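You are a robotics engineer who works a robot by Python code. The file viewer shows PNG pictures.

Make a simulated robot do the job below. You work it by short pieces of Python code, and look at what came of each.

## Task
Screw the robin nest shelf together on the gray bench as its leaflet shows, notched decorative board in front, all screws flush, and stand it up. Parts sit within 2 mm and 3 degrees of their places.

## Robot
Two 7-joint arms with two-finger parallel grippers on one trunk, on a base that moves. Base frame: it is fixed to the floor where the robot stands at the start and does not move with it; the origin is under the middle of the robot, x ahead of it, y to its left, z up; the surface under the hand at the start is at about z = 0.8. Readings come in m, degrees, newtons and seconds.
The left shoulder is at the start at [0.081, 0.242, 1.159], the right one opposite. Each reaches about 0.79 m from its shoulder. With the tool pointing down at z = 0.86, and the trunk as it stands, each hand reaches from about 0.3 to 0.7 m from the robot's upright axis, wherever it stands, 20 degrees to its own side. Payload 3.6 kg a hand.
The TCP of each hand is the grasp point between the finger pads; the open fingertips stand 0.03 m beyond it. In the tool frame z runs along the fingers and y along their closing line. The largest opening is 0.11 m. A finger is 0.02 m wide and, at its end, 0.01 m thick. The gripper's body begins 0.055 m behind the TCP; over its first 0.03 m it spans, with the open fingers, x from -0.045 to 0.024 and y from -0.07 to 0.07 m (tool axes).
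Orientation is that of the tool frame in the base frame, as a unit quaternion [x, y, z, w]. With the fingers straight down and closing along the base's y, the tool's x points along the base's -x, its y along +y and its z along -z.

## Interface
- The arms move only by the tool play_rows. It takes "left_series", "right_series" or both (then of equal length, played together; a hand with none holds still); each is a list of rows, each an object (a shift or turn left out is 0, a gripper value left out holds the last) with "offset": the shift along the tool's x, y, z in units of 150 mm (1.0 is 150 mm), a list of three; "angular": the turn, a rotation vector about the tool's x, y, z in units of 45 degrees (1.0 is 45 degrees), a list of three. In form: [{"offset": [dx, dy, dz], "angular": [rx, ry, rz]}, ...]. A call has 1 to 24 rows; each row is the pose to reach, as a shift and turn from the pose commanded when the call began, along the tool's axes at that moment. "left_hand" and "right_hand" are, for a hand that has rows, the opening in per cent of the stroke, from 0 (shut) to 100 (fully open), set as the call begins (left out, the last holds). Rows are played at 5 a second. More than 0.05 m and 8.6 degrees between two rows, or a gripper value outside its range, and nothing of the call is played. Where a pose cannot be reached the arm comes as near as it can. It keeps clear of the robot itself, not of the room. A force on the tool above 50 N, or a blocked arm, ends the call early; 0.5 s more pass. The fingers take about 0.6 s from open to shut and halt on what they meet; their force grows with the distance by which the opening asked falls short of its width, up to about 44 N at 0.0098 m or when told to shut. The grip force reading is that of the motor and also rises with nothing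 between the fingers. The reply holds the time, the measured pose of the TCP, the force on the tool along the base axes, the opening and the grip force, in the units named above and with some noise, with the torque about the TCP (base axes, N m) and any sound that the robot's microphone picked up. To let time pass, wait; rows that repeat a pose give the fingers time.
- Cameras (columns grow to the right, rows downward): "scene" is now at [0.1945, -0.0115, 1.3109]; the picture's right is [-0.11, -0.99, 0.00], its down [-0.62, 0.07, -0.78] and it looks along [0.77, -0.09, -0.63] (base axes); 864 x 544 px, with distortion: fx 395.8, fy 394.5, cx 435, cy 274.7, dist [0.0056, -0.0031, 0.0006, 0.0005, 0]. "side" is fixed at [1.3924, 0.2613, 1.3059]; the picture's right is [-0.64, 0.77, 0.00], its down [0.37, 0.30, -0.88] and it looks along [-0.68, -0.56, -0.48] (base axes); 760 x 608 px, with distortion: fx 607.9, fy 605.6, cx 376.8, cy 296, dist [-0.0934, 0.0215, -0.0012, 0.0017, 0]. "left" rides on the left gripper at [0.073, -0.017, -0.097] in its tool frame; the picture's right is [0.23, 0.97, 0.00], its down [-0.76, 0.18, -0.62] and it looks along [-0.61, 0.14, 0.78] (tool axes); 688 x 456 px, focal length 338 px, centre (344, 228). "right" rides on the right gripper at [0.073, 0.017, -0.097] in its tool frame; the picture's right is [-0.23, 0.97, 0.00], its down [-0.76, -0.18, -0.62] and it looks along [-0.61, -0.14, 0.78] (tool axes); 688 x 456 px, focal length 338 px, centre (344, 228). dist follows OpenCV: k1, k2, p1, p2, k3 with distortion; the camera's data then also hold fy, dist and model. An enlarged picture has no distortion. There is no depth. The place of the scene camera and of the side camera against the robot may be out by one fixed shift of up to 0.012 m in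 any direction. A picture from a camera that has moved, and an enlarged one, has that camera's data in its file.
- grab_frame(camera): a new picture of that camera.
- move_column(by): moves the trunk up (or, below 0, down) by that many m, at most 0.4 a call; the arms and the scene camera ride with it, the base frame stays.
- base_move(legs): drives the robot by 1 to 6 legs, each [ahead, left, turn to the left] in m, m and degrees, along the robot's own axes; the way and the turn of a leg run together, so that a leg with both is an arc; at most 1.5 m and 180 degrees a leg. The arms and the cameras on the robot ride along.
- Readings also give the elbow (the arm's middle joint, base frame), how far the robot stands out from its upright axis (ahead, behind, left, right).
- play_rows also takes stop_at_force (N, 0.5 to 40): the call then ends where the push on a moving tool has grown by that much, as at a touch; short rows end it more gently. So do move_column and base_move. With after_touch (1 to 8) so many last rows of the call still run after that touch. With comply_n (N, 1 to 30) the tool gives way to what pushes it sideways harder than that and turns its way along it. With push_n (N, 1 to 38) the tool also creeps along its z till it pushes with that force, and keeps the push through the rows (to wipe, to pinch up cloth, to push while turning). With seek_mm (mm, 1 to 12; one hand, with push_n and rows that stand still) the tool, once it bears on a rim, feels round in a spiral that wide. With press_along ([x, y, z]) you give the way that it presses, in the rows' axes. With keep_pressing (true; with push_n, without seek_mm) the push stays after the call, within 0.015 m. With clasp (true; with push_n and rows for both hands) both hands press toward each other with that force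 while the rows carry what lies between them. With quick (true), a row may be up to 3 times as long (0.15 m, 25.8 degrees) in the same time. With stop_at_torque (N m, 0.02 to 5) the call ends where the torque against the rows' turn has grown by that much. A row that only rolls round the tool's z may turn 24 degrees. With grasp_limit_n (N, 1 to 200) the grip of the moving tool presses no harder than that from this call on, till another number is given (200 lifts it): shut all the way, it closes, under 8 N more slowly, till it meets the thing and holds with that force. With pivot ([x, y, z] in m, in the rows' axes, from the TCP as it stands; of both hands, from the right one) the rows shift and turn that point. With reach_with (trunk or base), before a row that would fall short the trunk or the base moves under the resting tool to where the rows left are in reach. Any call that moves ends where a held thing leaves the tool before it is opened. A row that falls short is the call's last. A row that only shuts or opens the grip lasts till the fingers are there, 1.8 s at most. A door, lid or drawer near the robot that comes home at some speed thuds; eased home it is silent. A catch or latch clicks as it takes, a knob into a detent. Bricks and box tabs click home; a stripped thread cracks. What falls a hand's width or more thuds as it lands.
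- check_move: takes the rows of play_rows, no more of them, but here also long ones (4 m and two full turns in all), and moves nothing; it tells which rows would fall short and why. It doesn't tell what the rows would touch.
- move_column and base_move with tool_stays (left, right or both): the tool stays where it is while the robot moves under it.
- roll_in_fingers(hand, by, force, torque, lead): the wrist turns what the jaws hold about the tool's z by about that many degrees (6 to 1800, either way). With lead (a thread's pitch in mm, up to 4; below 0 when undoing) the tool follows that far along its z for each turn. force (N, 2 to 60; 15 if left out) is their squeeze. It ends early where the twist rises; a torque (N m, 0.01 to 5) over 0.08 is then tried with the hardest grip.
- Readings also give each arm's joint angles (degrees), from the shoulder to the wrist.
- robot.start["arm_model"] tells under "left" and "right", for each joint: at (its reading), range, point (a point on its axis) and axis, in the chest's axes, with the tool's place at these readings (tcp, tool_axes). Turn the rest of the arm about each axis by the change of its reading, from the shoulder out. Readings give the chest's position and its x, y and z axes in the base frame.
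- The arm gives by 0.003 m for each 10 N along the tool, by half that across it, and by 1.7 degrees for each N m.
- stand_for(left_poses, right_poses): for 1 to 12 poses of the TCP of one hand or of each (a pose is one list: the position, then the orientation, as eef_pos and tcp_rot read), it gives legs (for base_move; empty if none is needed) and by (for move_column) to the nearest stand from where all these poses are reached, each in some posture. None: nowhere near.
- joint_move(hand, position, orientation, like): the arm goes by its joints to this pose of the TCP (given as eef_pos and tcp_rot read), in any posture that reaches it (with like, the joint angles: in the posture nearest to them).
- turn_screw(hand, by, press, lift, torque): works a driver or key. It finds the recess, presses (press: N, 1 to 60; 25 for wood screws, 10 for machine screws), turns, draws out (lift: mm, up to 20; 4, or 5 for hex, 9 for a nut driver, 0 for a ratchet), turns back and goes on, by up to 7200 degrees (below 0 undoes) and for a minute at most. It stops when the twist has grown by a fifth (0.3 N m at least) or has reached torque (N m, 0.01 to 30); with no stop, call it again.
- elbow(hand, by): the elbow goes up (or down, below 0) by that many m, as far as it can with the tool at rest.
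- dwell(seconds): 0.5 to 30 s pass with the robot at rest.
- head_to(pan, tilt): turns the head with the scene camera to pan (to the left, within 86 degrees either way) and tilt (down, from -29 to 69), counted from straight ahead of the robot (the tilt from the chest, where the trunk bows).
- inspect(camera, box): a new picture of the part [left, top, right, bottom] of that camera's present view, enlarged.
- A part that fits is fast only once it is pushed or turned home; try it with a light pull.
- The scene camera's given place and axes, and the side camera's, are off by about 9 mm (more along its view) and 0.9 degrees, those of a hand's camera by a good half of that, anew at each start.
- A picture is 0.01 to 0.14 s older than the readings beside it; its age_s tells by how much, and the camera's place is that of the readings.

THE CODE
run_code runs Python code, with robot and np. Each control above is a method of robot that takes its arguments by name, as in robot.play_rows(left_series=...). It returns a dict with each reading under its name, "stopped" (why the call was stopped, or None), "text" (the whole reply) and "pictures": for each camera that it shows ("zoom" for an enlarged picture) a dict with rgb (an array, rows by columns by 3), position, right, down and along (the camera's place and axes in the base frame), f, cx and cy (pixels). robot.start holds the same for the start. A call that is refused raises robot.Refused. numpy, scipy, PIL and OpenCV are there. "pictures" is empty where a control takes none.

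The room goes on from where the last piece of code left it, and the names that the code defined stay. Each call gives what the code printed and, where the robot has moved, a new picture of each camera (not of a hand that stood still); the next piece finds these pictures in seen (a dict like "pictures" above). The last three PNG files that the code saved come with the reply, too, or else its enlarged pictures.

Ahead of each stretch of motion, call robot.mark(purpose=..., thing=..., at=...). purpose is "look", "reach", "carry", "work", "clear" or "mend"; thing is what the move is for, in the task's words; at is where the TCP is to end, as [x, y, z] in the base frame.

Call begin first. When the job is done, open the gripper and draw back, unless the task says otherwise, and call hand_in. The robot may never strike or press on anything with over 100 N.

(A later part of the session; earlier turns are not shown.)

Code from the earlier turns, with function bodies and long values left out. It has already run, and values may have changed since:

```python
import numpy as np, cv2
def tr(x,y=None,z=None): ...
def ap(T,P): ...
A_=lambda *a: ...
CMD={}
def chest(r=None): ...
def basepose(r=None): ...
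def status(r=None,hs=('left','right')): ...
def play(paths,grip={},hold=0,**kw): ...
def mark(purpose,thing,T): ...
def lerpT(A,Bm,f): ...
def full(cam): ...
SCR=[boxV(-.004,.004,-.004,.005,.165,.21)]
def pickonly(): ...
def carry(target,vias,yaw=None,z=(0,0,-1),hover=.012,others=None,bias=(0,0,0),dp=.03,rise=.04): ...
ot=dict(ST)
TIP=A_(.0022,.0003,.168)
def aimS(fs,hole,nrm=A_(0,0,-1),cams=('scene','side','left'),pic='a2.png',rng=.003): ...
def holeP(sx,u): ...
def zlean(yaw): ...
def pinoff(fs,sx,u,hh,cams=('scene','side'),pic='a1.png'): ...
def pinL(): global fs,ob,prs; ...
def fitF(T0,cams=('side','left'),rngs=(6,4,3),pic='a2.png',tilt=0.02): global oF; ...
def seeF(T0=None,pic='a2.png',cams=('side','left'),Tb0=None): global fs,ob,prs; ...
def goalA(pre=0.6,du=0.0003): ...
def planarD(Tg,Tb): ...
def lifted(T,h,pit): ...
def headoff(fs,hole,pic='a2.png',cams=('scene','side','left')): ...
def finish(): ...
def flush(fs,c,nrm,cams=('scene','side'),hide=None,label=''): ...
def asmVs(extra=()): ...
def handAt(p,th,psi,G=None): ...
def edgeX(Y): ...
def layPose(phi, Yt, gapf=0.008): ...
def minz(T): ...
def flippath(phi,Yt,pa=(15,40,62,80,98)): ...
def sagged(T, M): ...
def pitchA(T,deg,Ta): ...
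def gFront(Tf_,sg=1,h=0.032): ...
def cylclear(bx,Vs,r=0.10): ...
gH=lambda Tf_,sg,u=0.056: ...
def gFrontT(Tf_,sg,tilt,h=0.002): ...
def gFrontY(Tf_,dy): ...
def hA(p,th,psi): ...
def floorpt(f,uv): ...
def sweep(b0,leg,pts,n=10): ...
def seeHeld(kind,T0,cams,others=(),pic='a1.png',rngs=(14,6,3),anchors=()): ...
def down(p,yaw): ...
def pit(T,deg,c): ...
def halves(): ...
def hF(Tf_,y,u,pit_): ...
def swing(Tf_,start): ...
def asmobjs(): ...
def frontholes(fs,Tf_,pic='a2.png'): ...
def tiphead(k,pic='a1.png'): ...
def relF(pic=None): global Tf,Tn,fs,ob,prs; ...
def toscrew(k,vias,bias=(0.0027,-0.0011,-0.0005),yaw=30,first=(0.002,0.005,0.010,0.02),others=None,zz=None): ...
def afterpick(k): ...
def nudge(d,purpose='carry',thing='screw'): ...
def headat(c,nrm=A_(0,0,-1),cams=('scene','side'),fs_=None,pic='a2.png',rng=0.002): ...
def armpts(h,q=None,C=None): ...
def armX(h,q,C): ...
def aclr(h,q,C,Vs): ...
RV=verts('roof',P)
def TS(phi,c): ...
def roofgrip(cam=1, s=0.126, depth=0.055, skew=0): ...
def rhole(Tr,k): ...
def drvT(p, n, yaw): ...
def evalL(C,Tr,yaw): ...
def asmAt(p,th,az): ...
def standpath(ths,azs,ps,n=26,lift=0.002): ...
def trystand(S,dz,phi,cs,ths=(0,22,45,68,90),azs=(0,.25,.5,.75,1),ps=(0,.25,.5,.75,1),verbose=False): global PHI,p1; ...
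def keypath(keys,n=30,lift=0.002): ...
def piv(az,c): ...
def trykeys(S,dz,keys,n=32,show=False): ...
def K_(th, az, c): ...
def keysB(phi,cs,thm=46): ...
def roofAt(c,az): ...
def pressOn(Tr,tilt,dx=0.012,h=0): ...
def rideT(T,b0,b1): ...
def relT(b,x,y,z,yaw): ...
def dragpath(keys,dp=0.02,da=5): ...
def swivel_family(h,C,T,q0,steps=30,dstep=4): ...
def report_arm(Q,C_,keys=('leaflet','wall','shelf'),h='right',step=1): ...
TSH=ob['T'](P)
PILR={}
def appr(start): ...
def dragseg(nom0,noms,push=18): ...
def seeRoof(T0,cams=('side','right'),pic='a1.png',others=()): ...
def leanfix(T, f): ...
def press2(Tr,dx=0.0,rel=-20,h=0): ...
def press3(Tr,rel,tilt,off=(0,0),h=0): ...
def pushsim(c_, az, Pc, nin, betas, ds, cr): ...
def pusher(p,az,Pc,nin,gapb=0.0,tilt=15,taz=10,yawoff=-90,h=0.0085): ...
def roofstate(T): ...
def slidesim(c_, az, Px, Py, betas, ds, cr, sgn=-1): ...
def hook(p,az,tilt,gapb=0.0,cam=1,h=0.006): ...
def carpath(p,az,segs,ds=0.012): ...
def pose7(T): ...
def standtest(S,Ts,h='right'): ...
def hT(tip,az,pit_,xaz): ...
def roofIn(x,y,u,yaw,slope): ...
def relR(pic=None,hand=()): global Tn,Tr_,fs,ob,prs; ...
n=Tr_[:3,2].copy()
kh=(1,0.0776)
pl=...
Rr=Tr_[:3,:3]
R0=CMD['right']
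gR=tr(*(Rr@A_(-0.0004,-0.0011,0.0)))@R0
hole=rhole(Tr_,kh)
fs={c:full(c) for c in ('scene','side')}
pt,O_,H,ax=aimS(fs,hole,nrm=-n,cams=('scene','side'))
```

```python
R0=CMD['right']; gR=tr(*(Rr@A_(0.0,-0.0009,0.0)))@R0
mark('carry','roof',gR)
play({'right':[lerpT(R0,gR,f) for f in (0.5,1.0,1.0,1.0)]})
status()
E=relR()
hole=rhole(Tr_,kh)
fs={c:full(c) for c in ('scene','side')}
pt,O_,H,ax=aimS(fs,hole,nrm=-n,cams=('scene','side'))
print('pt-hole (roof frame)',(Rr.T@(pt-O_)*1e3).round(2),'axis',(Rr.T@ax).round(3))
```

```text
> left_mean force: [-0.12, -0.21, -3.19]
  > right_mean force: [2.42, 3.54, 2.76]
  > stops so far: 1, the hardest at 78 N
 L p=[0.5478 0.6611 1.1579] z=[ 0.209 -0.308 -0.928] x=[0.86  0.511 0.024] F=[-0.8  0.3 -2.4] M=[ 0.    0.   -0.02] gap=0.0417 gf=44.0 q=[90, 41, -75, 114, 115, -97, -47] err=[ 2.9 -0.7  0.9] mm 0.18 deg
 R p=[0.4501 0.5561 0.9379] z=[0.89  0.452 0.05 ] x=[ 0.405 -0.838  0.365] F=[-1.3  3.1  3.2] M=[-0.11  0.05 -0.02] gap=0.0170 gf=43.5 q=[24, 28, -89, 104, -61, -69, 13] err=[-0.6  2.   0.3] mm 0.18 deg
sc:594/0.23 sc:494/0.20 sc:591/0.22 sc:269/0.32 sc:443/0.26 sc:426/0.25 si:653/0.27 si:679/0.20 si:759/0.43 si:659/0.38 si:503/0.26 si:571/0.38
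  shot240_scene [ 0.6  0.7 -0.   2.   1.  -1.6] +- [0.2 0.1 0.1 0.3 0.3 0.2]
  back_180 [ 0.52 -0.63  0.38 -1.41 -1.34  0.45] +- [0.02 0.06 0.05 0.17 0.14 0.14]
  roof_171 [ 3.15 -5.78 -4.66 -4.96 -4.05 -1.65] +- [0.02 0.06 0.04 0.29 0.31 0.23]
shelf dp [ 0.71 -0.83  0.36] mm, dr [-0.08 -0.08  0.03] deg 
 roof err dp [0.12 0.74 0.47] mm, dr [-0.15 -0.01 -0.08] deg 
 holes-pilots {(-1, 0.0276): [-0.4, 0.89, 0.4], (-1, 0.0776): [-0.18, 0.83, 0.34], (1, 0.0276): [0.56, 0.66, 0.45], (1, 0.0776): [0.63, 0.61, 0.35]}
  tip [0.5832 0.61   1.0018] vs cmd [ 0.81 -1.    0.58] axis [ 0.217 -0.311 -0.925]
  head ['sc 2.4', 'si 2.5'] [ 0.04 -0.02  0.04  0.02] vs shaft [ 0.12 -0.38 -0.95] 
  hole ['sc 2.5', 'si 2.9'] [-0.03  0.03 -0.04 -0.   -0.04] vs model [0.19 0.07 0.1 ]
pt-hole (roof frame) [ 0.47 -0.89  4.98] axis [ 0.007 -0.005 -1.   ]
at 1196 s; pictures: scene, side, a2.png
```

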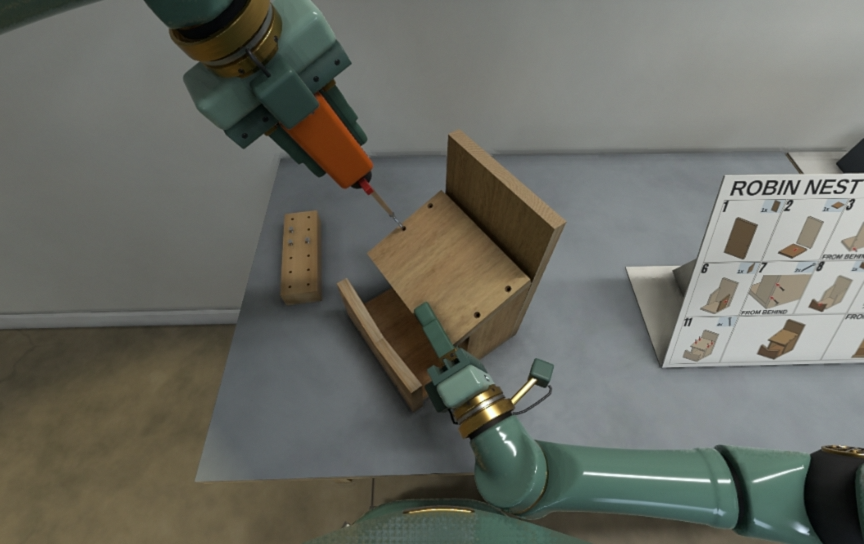

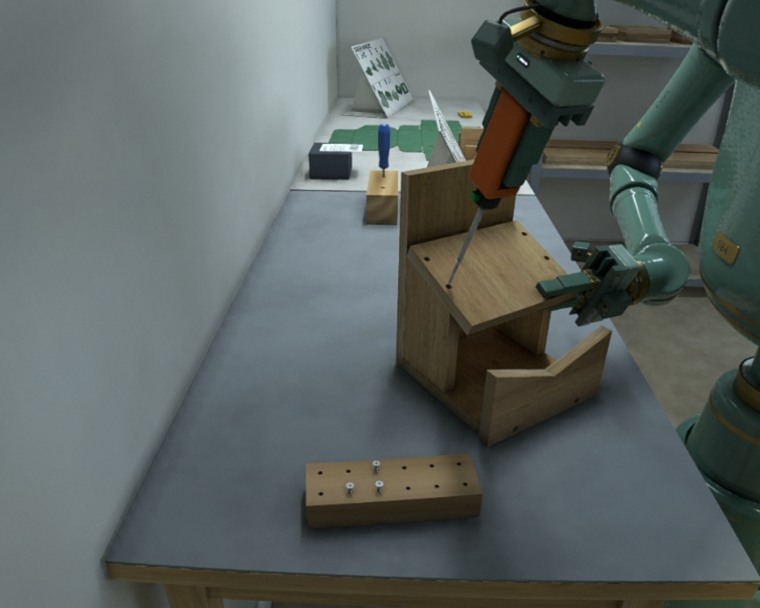

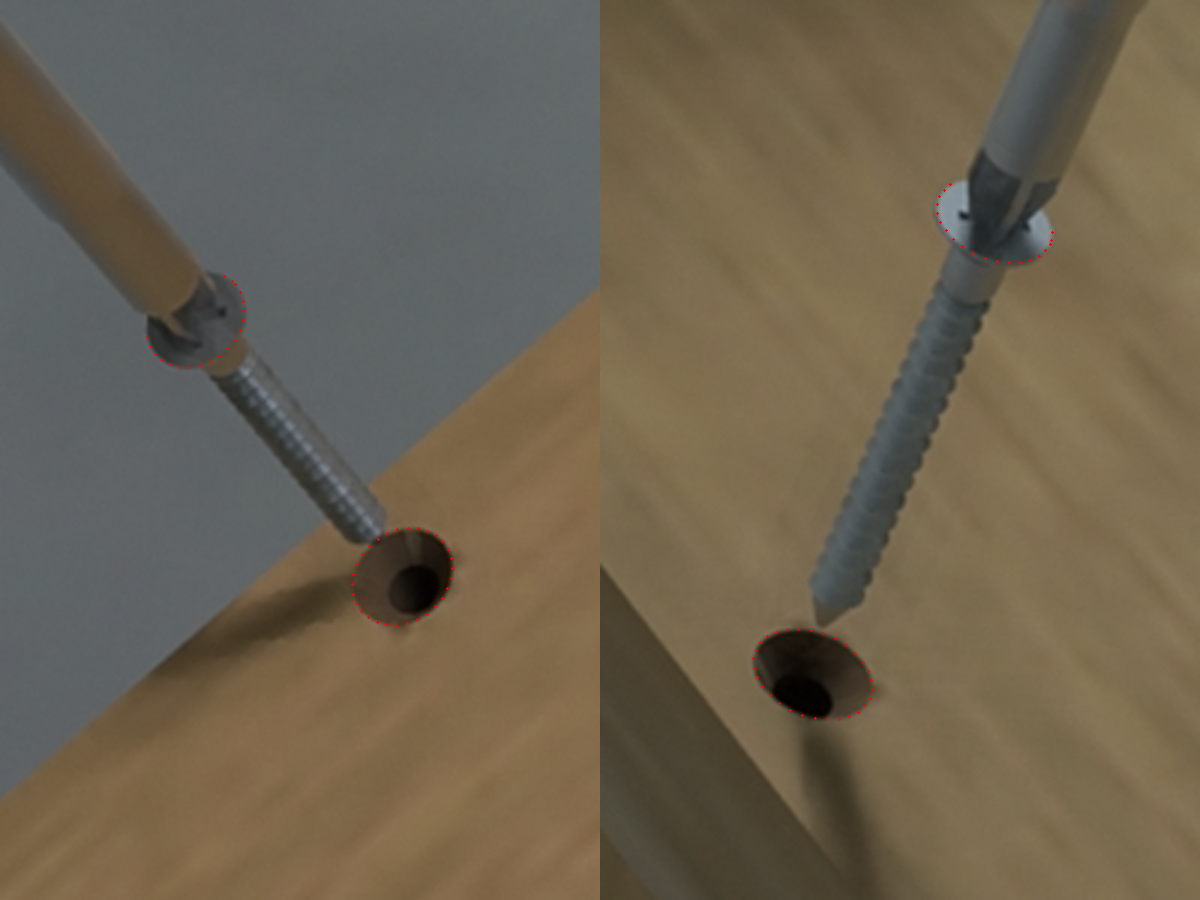

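```python
L0=CMD['left']
lat=Rr@A_(-0.0007,0.0005,0)
ds=(0.002,0.004,0.006,0.008,0.010,0.012,0.014,0.016,0.018,0.0195,0.0203)
pp=[tr(*(lat*min(1,(i+1)/2)-n*d))@L0 for i,d in enumerate(ds)]
mark('carry','screw',pp[-1])
play({'left':pp},stop_at_force=4)
status()
fs={c:full(c) for c in ('scene','side')}
H,ax=headoff(fs,O_,cams=('scene','side'))
print('head-hole (roof frame)',(Rr.T@(H-O_)*1e3).round(2),'axis',(Rr.T@ax).round(3))
```

```text
> stops so far: 1, the hardest at 78 N
 L p=[0.5512 0.6541 1.1393] z=[ 0.209 -0.308 -0.928] x=[0.86  0.511 0.024] F=[-0.1  1.  -3.8] M=[0.01 0.01 0.02] gap=0.0417 gf=44.1 q=[87, 40, -76, 114, 111, -96, -47] err=[ 2.8 -1.4  1.4] mm 0.18 deg
 R p=[0.4487 0.5548 0.9385] z=[0.89  0.452 0.05 ] x=[ 0.405 -0.838  0.365] F=[-1.8  2.   3.1] M=[-0.18  0.13 -0.05] gap=0.0170 gf=44.0 q=[24, 28, -89, 104, -61, -69, 13] err=[-2.   0.6  0.9] mm 0.18 deg
  tip [0.5859 0.6052 0.9823] vs cmd [0.08 0.39 0.17] axis [ 0.216 -0.308 -0.927]
  head ['sc 2.4', 'si 2.6'] [ 0.34 -0.18  0.36  0.14] vs hole [-6.54  7.67 21.98]
head-hole (roof frame) [-1.06  1.11 24.14] axis [ 0.004 -0.004 -1.   ]
at 1199 s; pictures: scene, left, side, a2.png
```

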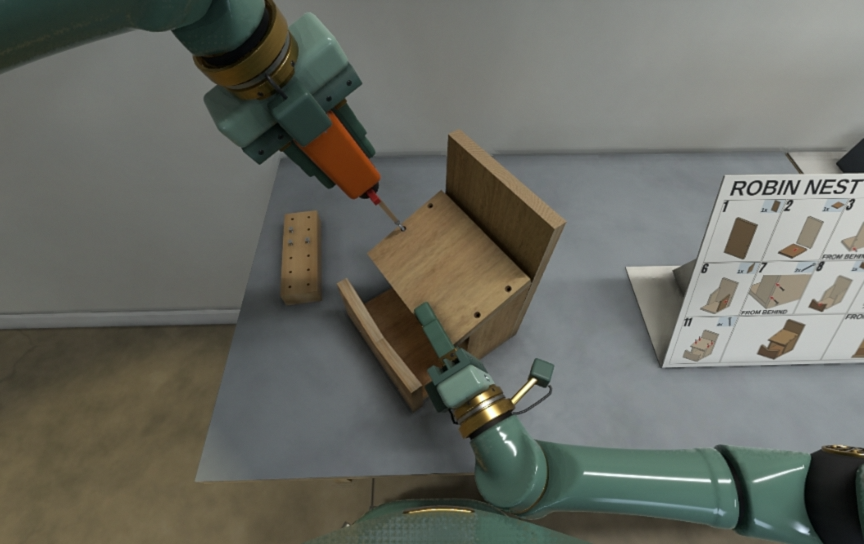

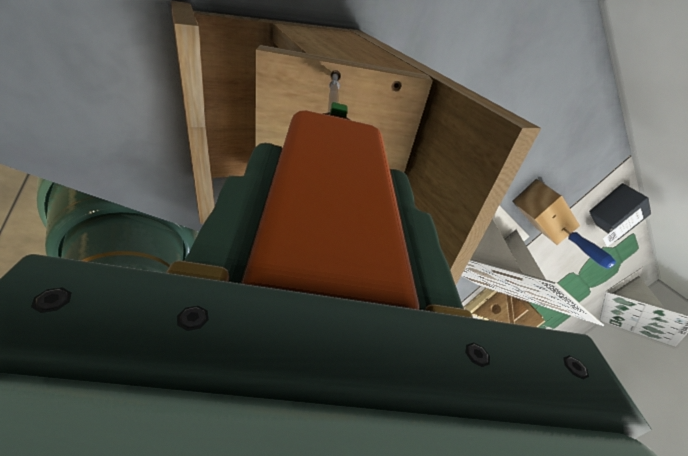

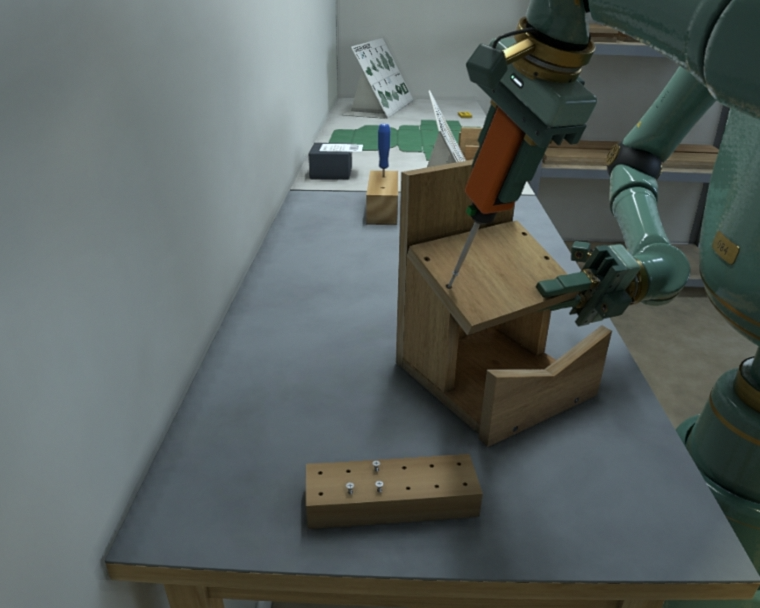

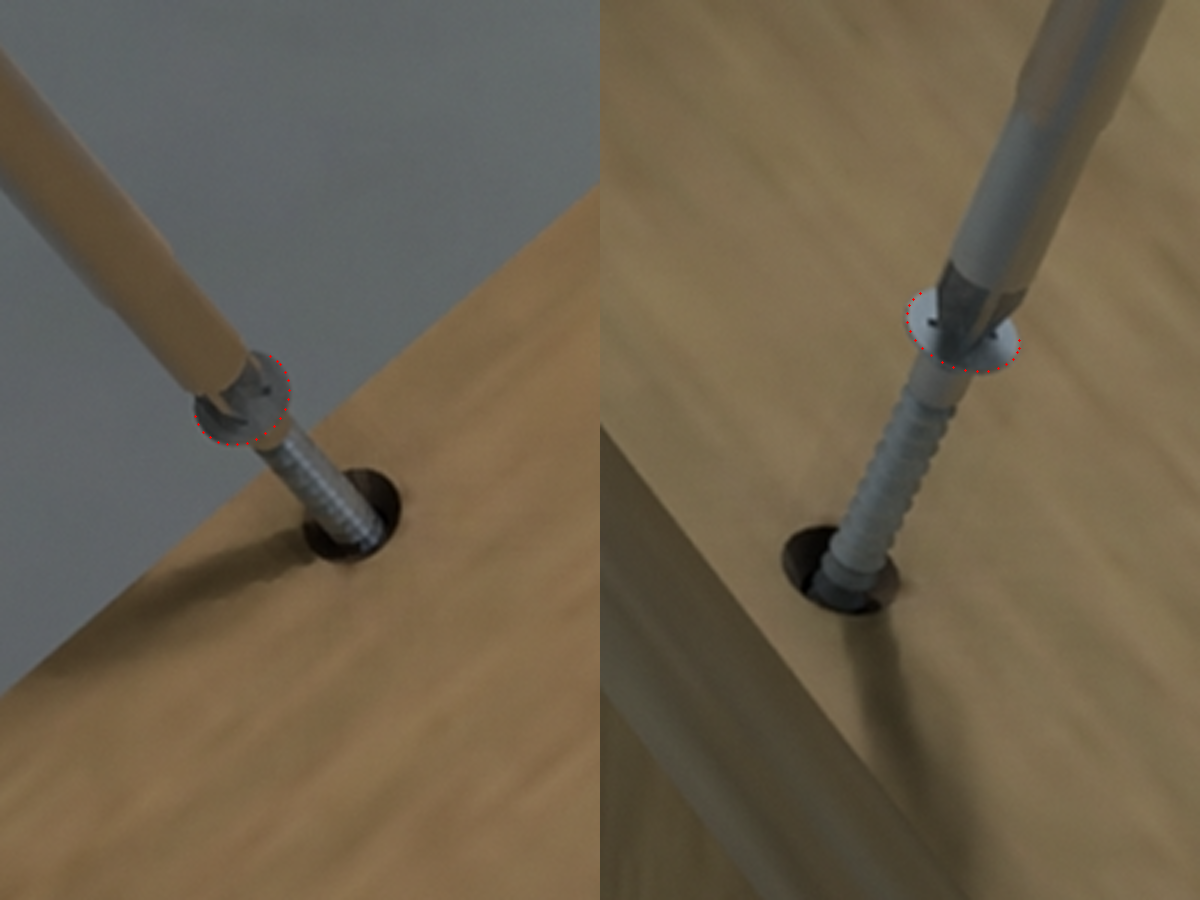

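```python
E=relR()
hole=rhole(Tr_,kh)
print('head-hole',(Rr.T@(H-hole)*1e3).round(2))
print(chest()[:3,3], basepose())
```

```text
sc:588/0.22 sc:493/0.21 sc:592/0.21 sc:269/0.30 sc:443/0.26 sc:416/0.24 si:655/0.27 si:678/0.22 si:763/0.43 si:657/0.39 si:503/0.25 si:573/0.37
  shot241_scene [ 0.6  0.7  0.   1.9  1.  -1.6] +- [0.2 0.1 0.1 0.3 0.3 0.2]
  back_181 [ 0.55 -0.72  0.35 -1.38 -1.29  0.67] +- [0.02 0.06 0.05 0.17 0.14 0.14]
  roof_171 [ 3.13 -5.97 -4.65 -5.3  -4.06 -0.93] +- [0.02 0.06 0.04 0.29 0.31 0.23]
shelf dp [ 0.73 -0.92  0.33] mm, dr [-0.08 -0.07  0.04] deg 
 roof err dp [0.08 0.68 0.51] mm, dr [-0.17 -0.01 -0.05] deg 
 holes-pilots {(-1, 0.0276): [-0.45, 0.79, 0.43], (-1, 0.0776): [-0.26, 0.72, 0.35], (1, 0.0276): [0.51, 0.64, 0.48], (1, 0.0776): [0.54, 0.6, 0.37]}
head-hole [-0.74  1.11 24.25]
[0.1232 0.5588 1.2885] [ 0.0966  0.5594 -0.2   ]
at 1199 s; pictures: 2894_zoom.png, 2895_zoom.png, 2896_zoom.png
```

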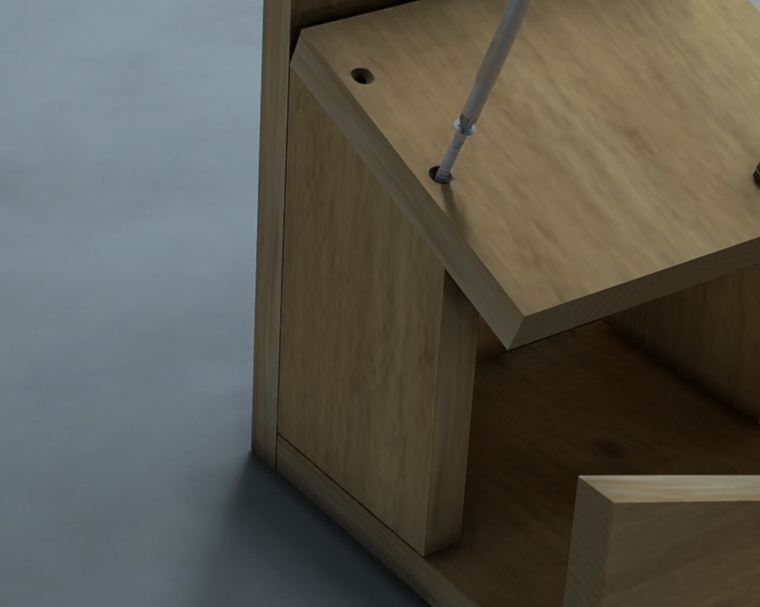

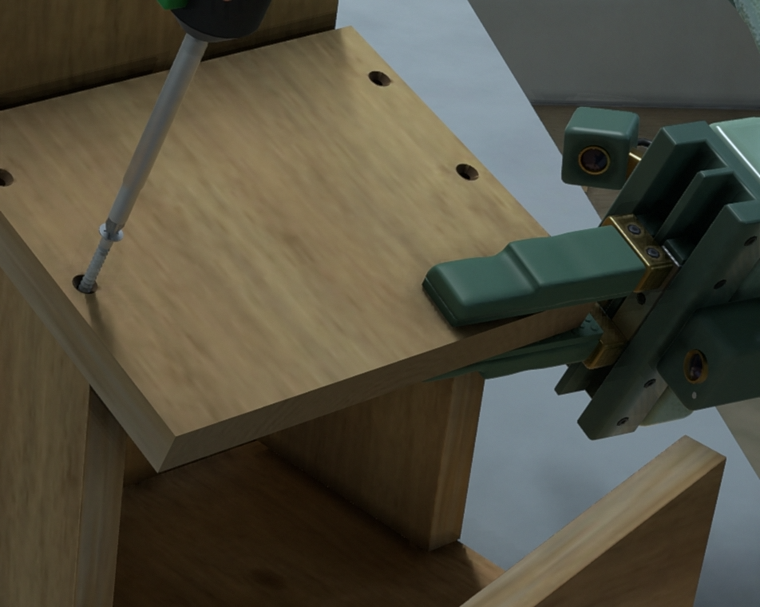

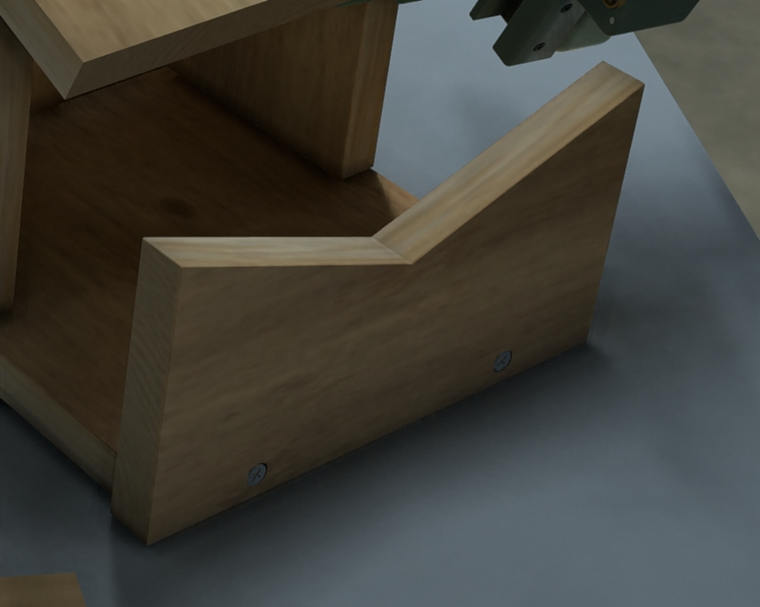

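```python
L0=CMD['left']
g=tr(*(Rr@A_(0.0003,-0.0012,-0.0016)))@L0
mark('carry','screw',g)
play({'left':[lerpT(L0,g,f) for f in (0.5,0.9,1.0)]})
status()
fs={c:full(c) for c in ('scene','side')}
H,ax=headoff(fs,hole,cams=('scene','side'))
print('head-hole (roof frame)',(Rr.T@(H-hole)*1e3).round(2),'axis',(Rr.T@ax).round(3))
```

```text
> stops so far: 1, the hardest at 78 N
 L p=[0.5519 0.6534 1.1367] z=[ 0.209 -0.308 -0.928] x=[0.86  0.511 0.024] F=[-0.3 -0.7 -2.7] M=[0.05 0.07 0.06] gap=0.0417 gf=43.8 q=[87, 39, -76, 113, 111, -96, -47] err=[ 2.3 -0.9 -0.2] mm 0.18 deg
 R p=[0.4486 0.5547 0.9385] z=[0.89  0.452 0.05 ] x=[ 0.405 -0.838  0.365] F=[-1.6  3.5  3.1] M=[-0.21  0.22 -0.11] gap=0.0170 gf=43.8 q=[24, 28, -89, 104, -61, -69, 13] err=[-2.1  0.6  0.9] mm 0.18 deg
  tip [0.5869 0.6031 0.9802] vs cmd [-0.11 -0.4  -0.89] axis [ 0.215 -0.308 -0.927]
  head ['sc 2.3', 'si 2.5'] [ 0.28 -0.16  0.3   0.12] vs hole [-5.3   6.27 20.61]
head-hole (roof frame) [-0.82 -0.1  22.17] axis [ 0.003 -0.004 -1.   ]
at 1199 s; pictures: scene, side, a2.png
```

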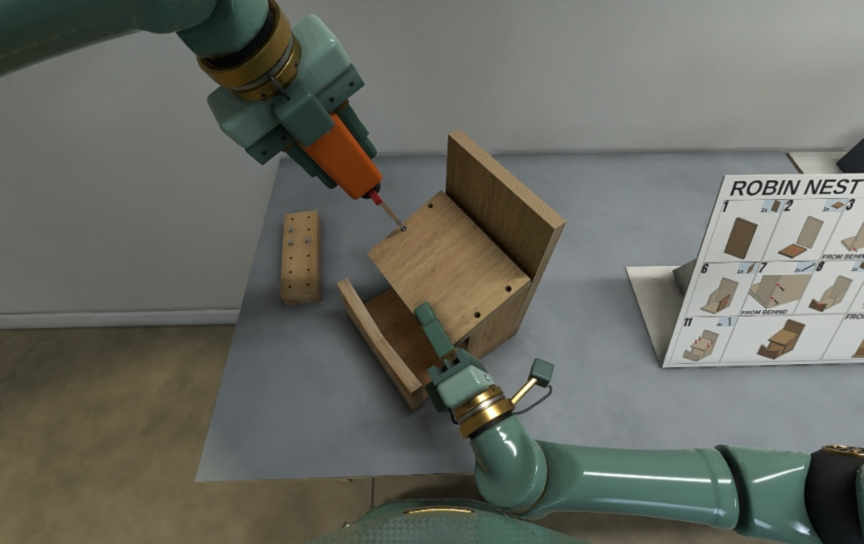

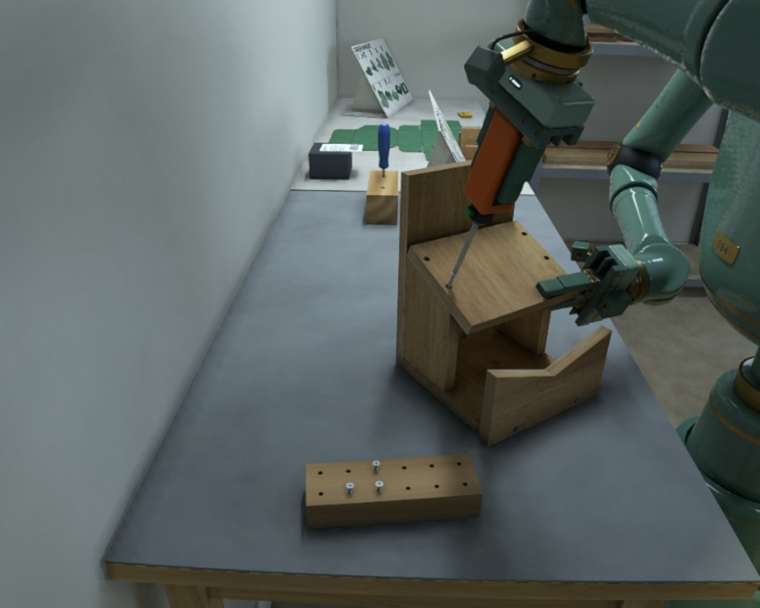

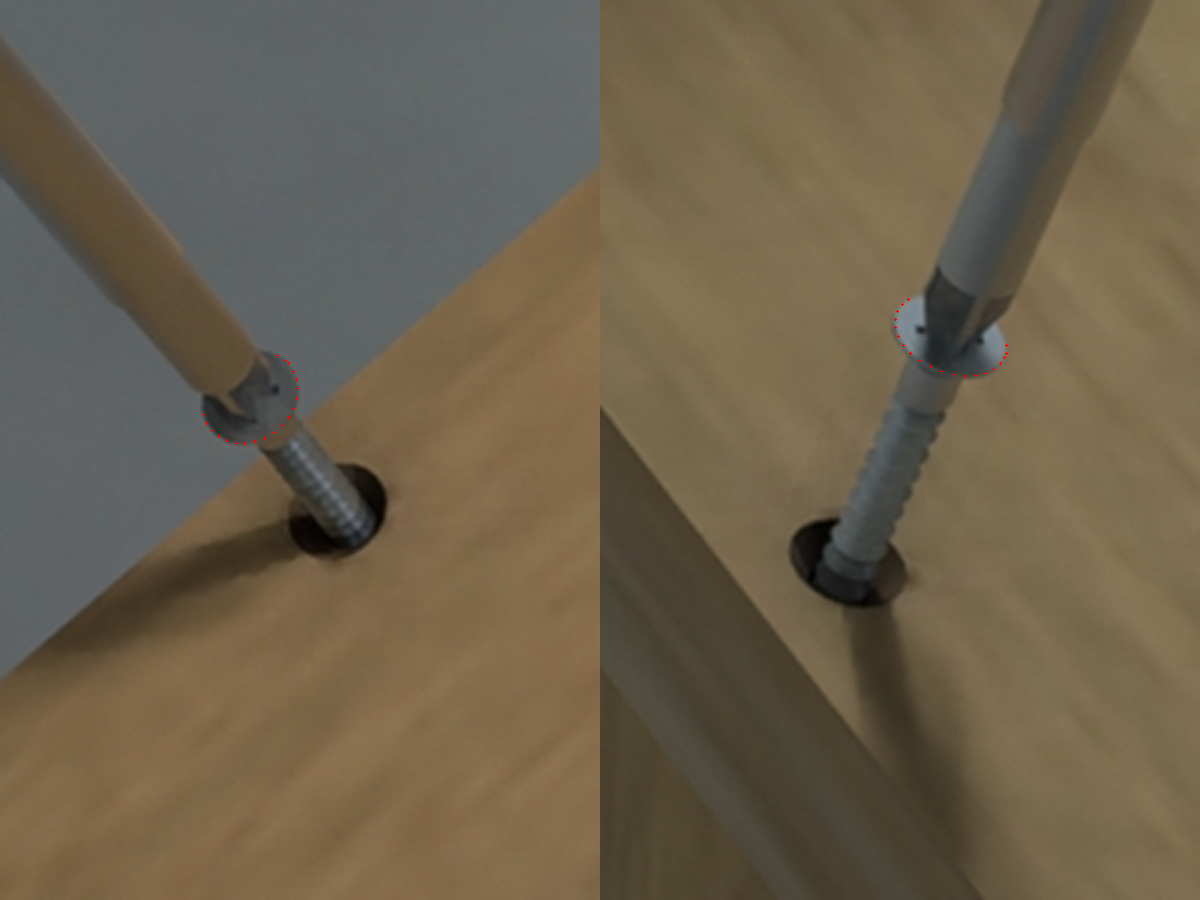

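```python
L0=CMD['left']; gap=-0.3
pp=[tr(*(-n*(d+gap)*1e-3))@L0 for d in (2,4,7.5,10.5,11.7,11.7,11.7,8,5.5,5.5)]
mark('work','screw',pp[-1])
r=play({'left':pp})
print(r['text'][-600:])
status()
fs={c:full(c) for c in ('scene','side')}
H,ax=headoff(fs,hole,cams=('scene','side'))
print('head-hole (roof frame)',(Rr.T@(H-hole)*1e3).round(2),'axis',(Rr.T@ax).round(3))
E=relR()
```

```text
> stops so far: 1, the hardest at 78 N
[0.7, 2.0, -0.3]
right_moment: [0.01, 0.12, 0.03]
right_finger_gap: 0.017
right_finger_force: 44.4
right_joint angles: [24.1, 28.0, -88.6, 104.7, -61.0, -68.7, 13.3]
right_elbow: [0.2999, -0.069, 1.0157]
left joints allow a turn about the tool's z of: [130.0, -230.0]
trunk travel left (down, up): [-0.402, 0.361]
robot x, y, heading: [0.5021, 0.2647, -52.7]
stands out: [0.512, 0.302, 0.484, 0.419]
chest position: [0.5178, 0.2432, 1.2883]
chest axes: [[0.6048, -0.7931, -0.0722], [0.7951, 0.6064, -0.0003], [0.0441, -0.0572, 0.9974]]
head pan, tilt: [0.1, 57.0]
stops so far: 1, the hardest at 78 N
 L p=[0.5532 0.6518 1.1318] z=[ 0.209 -0.308 -0.928] x=[0.86  0.511 0.024] F=[-1.2  1.7 -1.9] M=[0.05 0.03 0.1 ] gap=0.0417 gf=43.7 q=[86, 39, -76, 113, 110, -95, -48] err=[ 2.5 -0.9 -0.3] mm 0.18 deg
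 R p=[0.4498 0.5559 0.9386] z=[0.89  0.452 0.05 ] x=[ 0.405 -0.838  0.365] F=[-1.2  1.8 -0.3] M=[-0.09  0.08  0.03] gap=0.0170 gf=44.4 q=[24, 28, -89, 105, -61, -69, 13] err=[-0.9  1.8  1. ] mm 0.18 deg
  tip [0.5885 0.602  0.9752] vs cmd [ 0.36  0.1  -1.07] axis [ 0.216 -0.307 -0.927]
  head ['sc 2.3', 'si 2.9'] [ 0.27 -0.15  0.28  0.11] vs hole [-3.59  4.99 15.12]
head-hole (roof frame) [-0.14  0.07 16.32] axis [ 0.005 -0.003 -1.   ]
sc:574/0.20 sc:478/0.20 sc:572/0.18 sc:266/0.26 sc:407/0.23 sc:404/0.22 si:655/0.29 si:671/0.18 si:759/0.39 si:656/0.40 si:502/0.23 si:567/0.34
  shot243_scene [ 1.2  0.9  0.1  2.2  0.  -1.1] +- [0.2 0.1 0.1 0.3 0.3 0.2]
  back_182 [ 0.67 -0.89  0.11  0.09 -0.74 -0.08] +- [0.02 0.06 0.05 0.18 0.14 0.14]
  roof_171 [ 3.32 -7.16 -4.35 -3.76 -2.55 -1.42] +- [0.02 0.06 0.04 0.29 0.31 0.23]
shelf dp [ 0.78 -0.88  0.11] mm, dr [ 0.   -0.04 -0.  ] deg 
 roof err dp [-0.46 -0.26  0.54] mm, dr [-0.14  0.02 -0.02] deg 
 holes-pilots {(-1, 0.0276): [-1.0, -0.2, 0.52], (-1, 0.0776): [-0.83, -0.26, 0.47], (1, 0.0276): [-0.04, -0.25, 0.47], (1, 0.0776): [-0.03, -0.3, 0.39]}
at 1201 s; pictures: scene, left, side, a2.png
```

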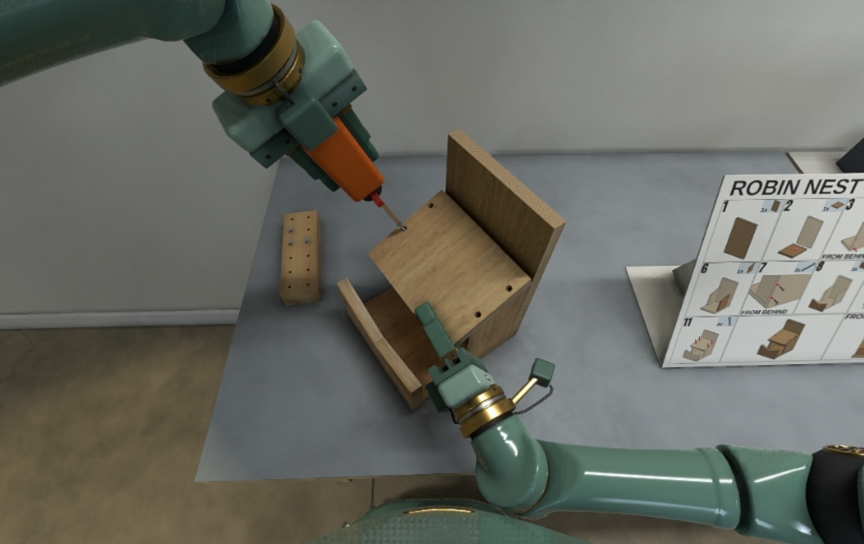

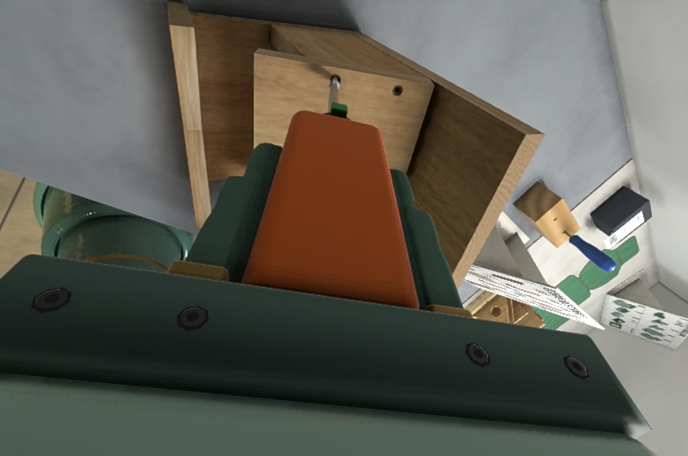

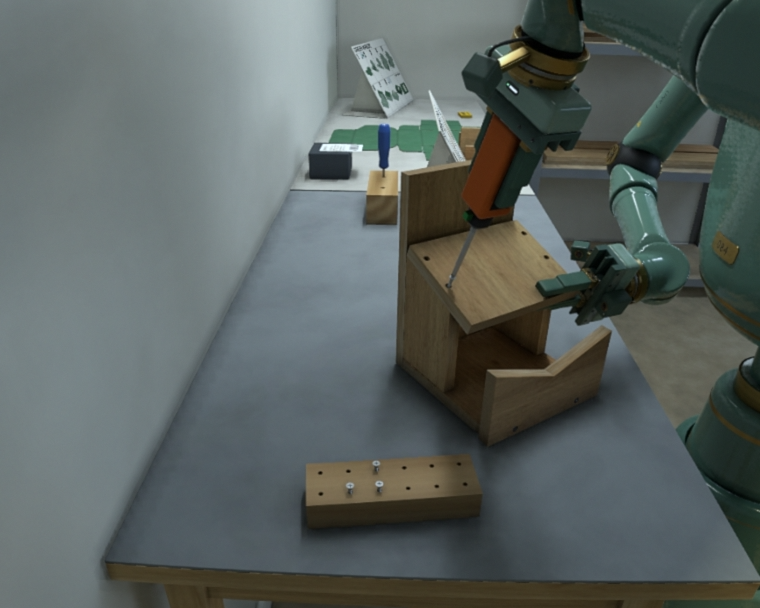

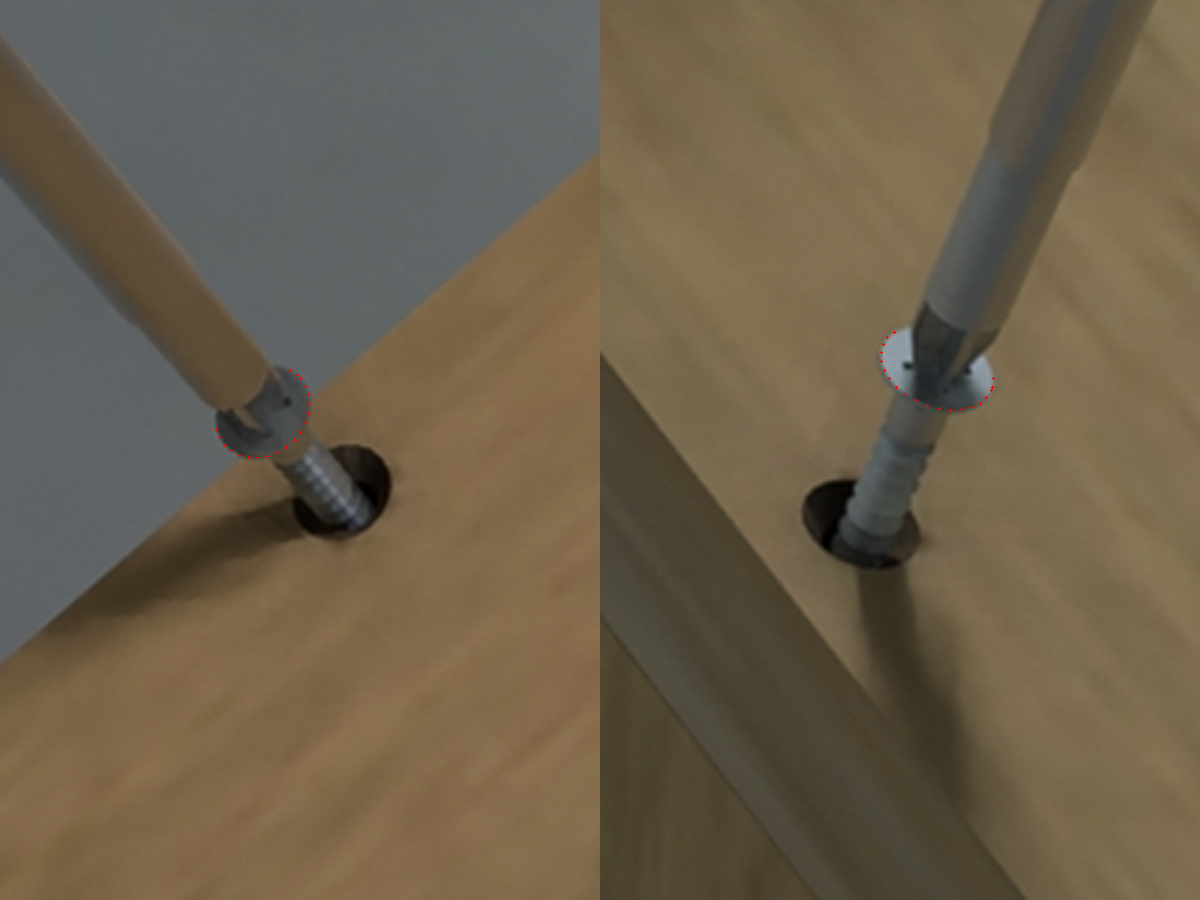

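```python
PINH=H.copy()
k=(3,0)
ot['roof']=[ap(Tr_,RV)]
oth={k_:ot[k_] for k_ in ['shelf','roof','R','wall','blk']}
pl=toscrew(k,[(0.61,0.70,1.0),(0.655,0.76,0.93)],bias=(0.001,-0.0005,0.0),yaw=30,others=oth)
print([ap(T,TIP).round(3).tolist() for T in pl])
mark('reach','screw',pl[-1])
play({'left':pl})
status()
tip,ax,H=tiphead(k)
Hp=headat(PINH,nrm=-n)
```

```text
clear  10 {'shelf': '85@0', 'roof': '68@0', 'R': '156@0', 'wall': '174@9', 'blk': '4@9'}
L err 0.000 end [80, 29, -81, 65, 112, -106, -80] min [80, 29, -82, 65, 110, -115, -80] max [95, 42, -76, 114, 128, -95, -47] elbow [0.42 0.92 1.22] wrist [0.67 0.78 1.2 ]
[[0.588, 0.603, 0.978], [0.587, 0.603, 0.981], [0.586, 0.605, 0.986], [0.584, 0.608, 0.995], [0.579, 0.629, 1.015], [0.594, 0.669, 1.008], [0.613, 0.704, 0.998], [0.633, 0.728, 0.977], [0.649, 0.748, 0.948], [0.661, 0.765, 0.917], [0.671, 0.776, 0.883], [0.671, 0.776, 0.863], [0.671, 0.776, 0.851], [0.671, 0.776, 0.847], [0.671, 0.776, 0.846]]
  > stops so far: 1, the hardest at 78 N
 L p=[0.6725 0.7748 1.0141] z=[-0.012 -0.008 -1.   ] x=[ 0.868  0.497 -0.014] F=[ 0.2 -0.1 -3. ] M=[-0.03  0.01  0.01] gap=0.0417 gf=43.8 q=[80, 28, -80, 65, 112, -107, -80] err=[ 1.5 -1.6  0.2] mm 0.20 deg
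 R p=[0.4504 0.5561 0.9387] z=[0.891 0.451 0.051] x=[ 0.404 -0.839  0.364] F=[-0.8  1.5  0.2] M=[-0.05  0.14 -0.07] gap=0.0170 gf=44.2 q=[24, 28, -89, 105, -61, -69, 13] err=[-0.3  2.   1.1] mm 0.25 deg
  tip [0.6707 0.7751 0.8461] vs cmd [-0.36 -0.91  0.25] axis [-0.006  0.01  -1.   ]
['sc 2.0', 'si 2.7', 'le 3.1'] [ 0.33 -0.09  0.49  0.18 -0.13  0.85 -0.34] tip-head [ 0.84 -2.21  5.08]
head ['sc 2.1', 'si 2.8'] [ 0.27 -0.15  0.29  0.11  0.01] [ 0.12 -0.06  0.  ]
at 1205 s; pictures: scene, left, side, a2.png
```

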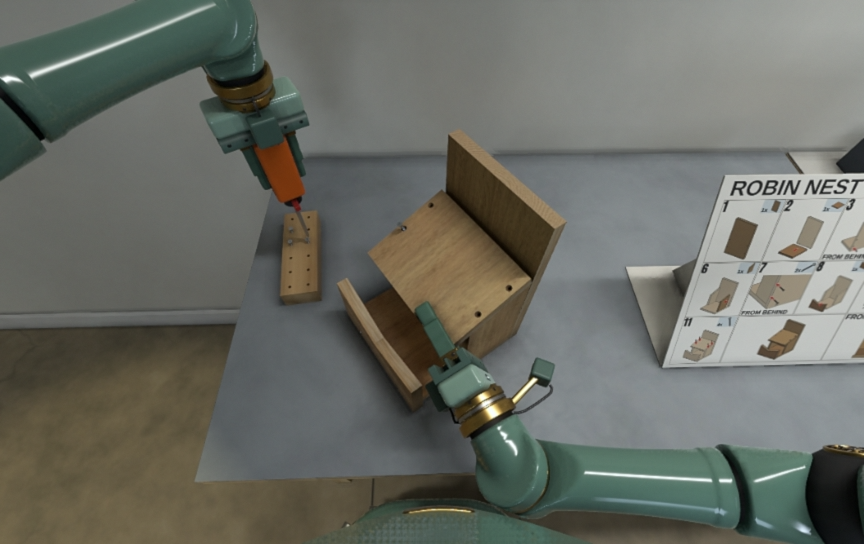

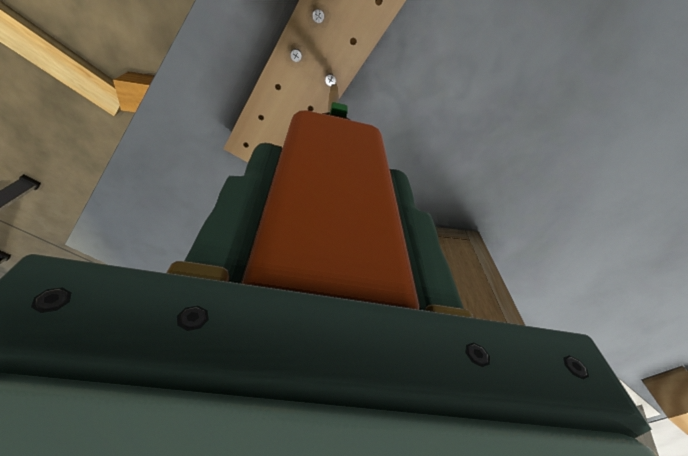

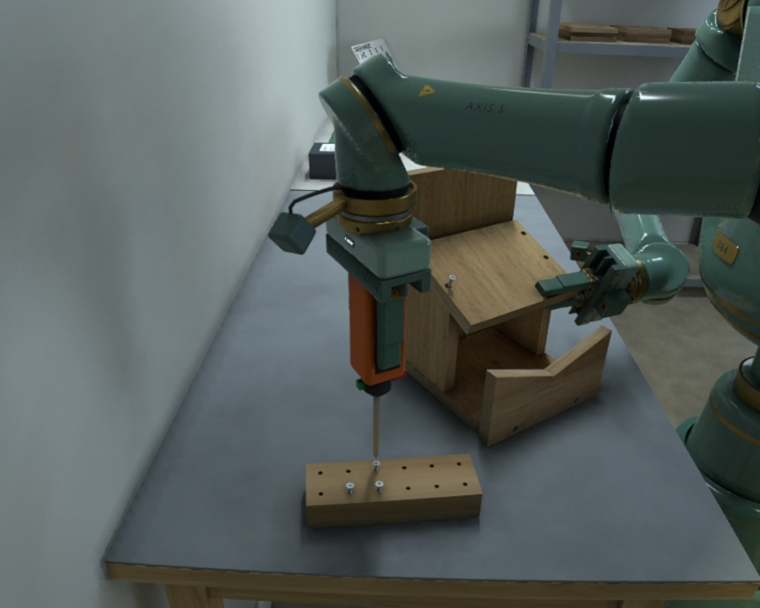

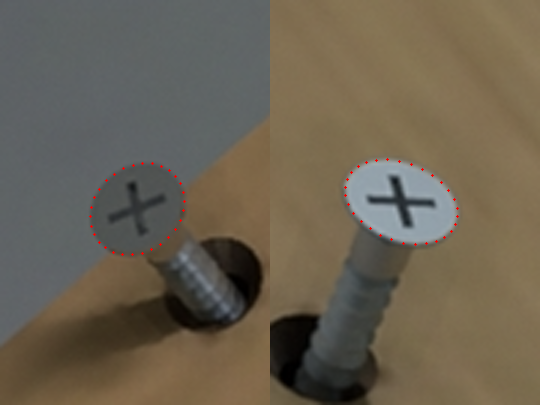

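```python
nudge((-0.0006,0.0017,0.0003),'reach')
tip,ax,H=tiphead(k)
```

```text
> stops so far: 1, the hardest at 78 N
  tip [0.6695 0.7773 0.8474] vs cmd [-0.93 -0.42  1.25] axis [-0.003  0.001 -1.   ]
['sc 2.0', 'si 2.8', 'le 3.1'] [ 0.34 -0.13  0.53  0.23 -0.23  0.8  -0.33] tip-head [-0.31 -0.11  6.38]
at 1206 s; pictures: scene, side
```

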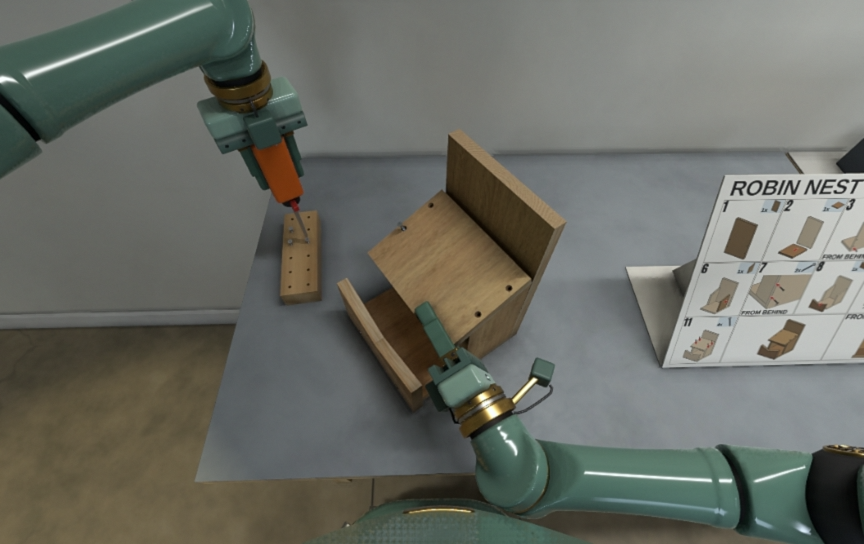

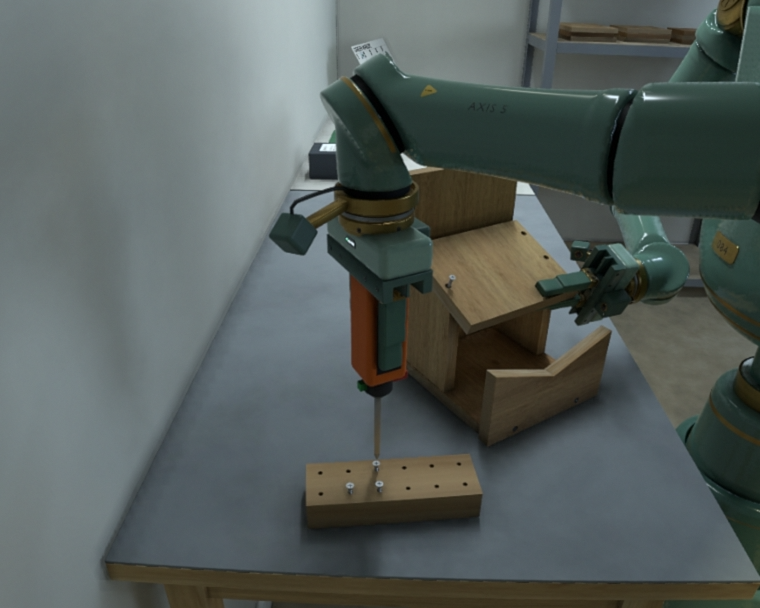

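```python
pickonly()
status(hs=['right'])
pt,tip,ax=afterpick(k)
```

```text
> left_mean force: [0.1, -0.14, -3.39]
  > right_mean force: [0.06, 1.36, 1.39]
  > stops so far: 1, the hardest at 78 N
  > turned: 0.0
took 38.3 s, turned 65.9
 L p=[0.6728 0.7773 1.027 ] z=[-0.018 -0.003 -1.   ] x=[-0.099  0.995 -0.002] F=[-0.4 -0.6 -2.5] M=[0.01 0.03 0.04] gap=0.0417 gf=43.5 q=[84, 29, -85, 65, 116, -105, -15] err=[0. 0. 0.] mm 0.00 deg
 R p=[0.4509 0.5547 0.9374] z=[0.891 0.451 0.05 ] x=[ 0.404 -0.838  0.367] F=[-0.6  1.5  1.3] M=[ 0.05 -0.07  0.15] gap=0.0170 gf=43.5 q=[24, 28, -88, 104, -61, -69, 13] err=[ 0.2  0.6 -0.2] mm 0.17 deg
  tip [0.6699 0.7766 0.859 ] vs cmd [-0.11 -2.39  0.01] axis [-0.021  0.003 -1.   ]
  screw ['scene -1.54 q1.4', 'side -0.80 q2.0', 'left -0.34 q2.3']
[0.6692 0.7766 0.8237] [0.6699 0.7766 0.859 ] [-0.0198  0.0004 -0.9998] [0.67   0.7766 0.8411]
at 1244 s; pictures: scene, left, side, a1.png
```

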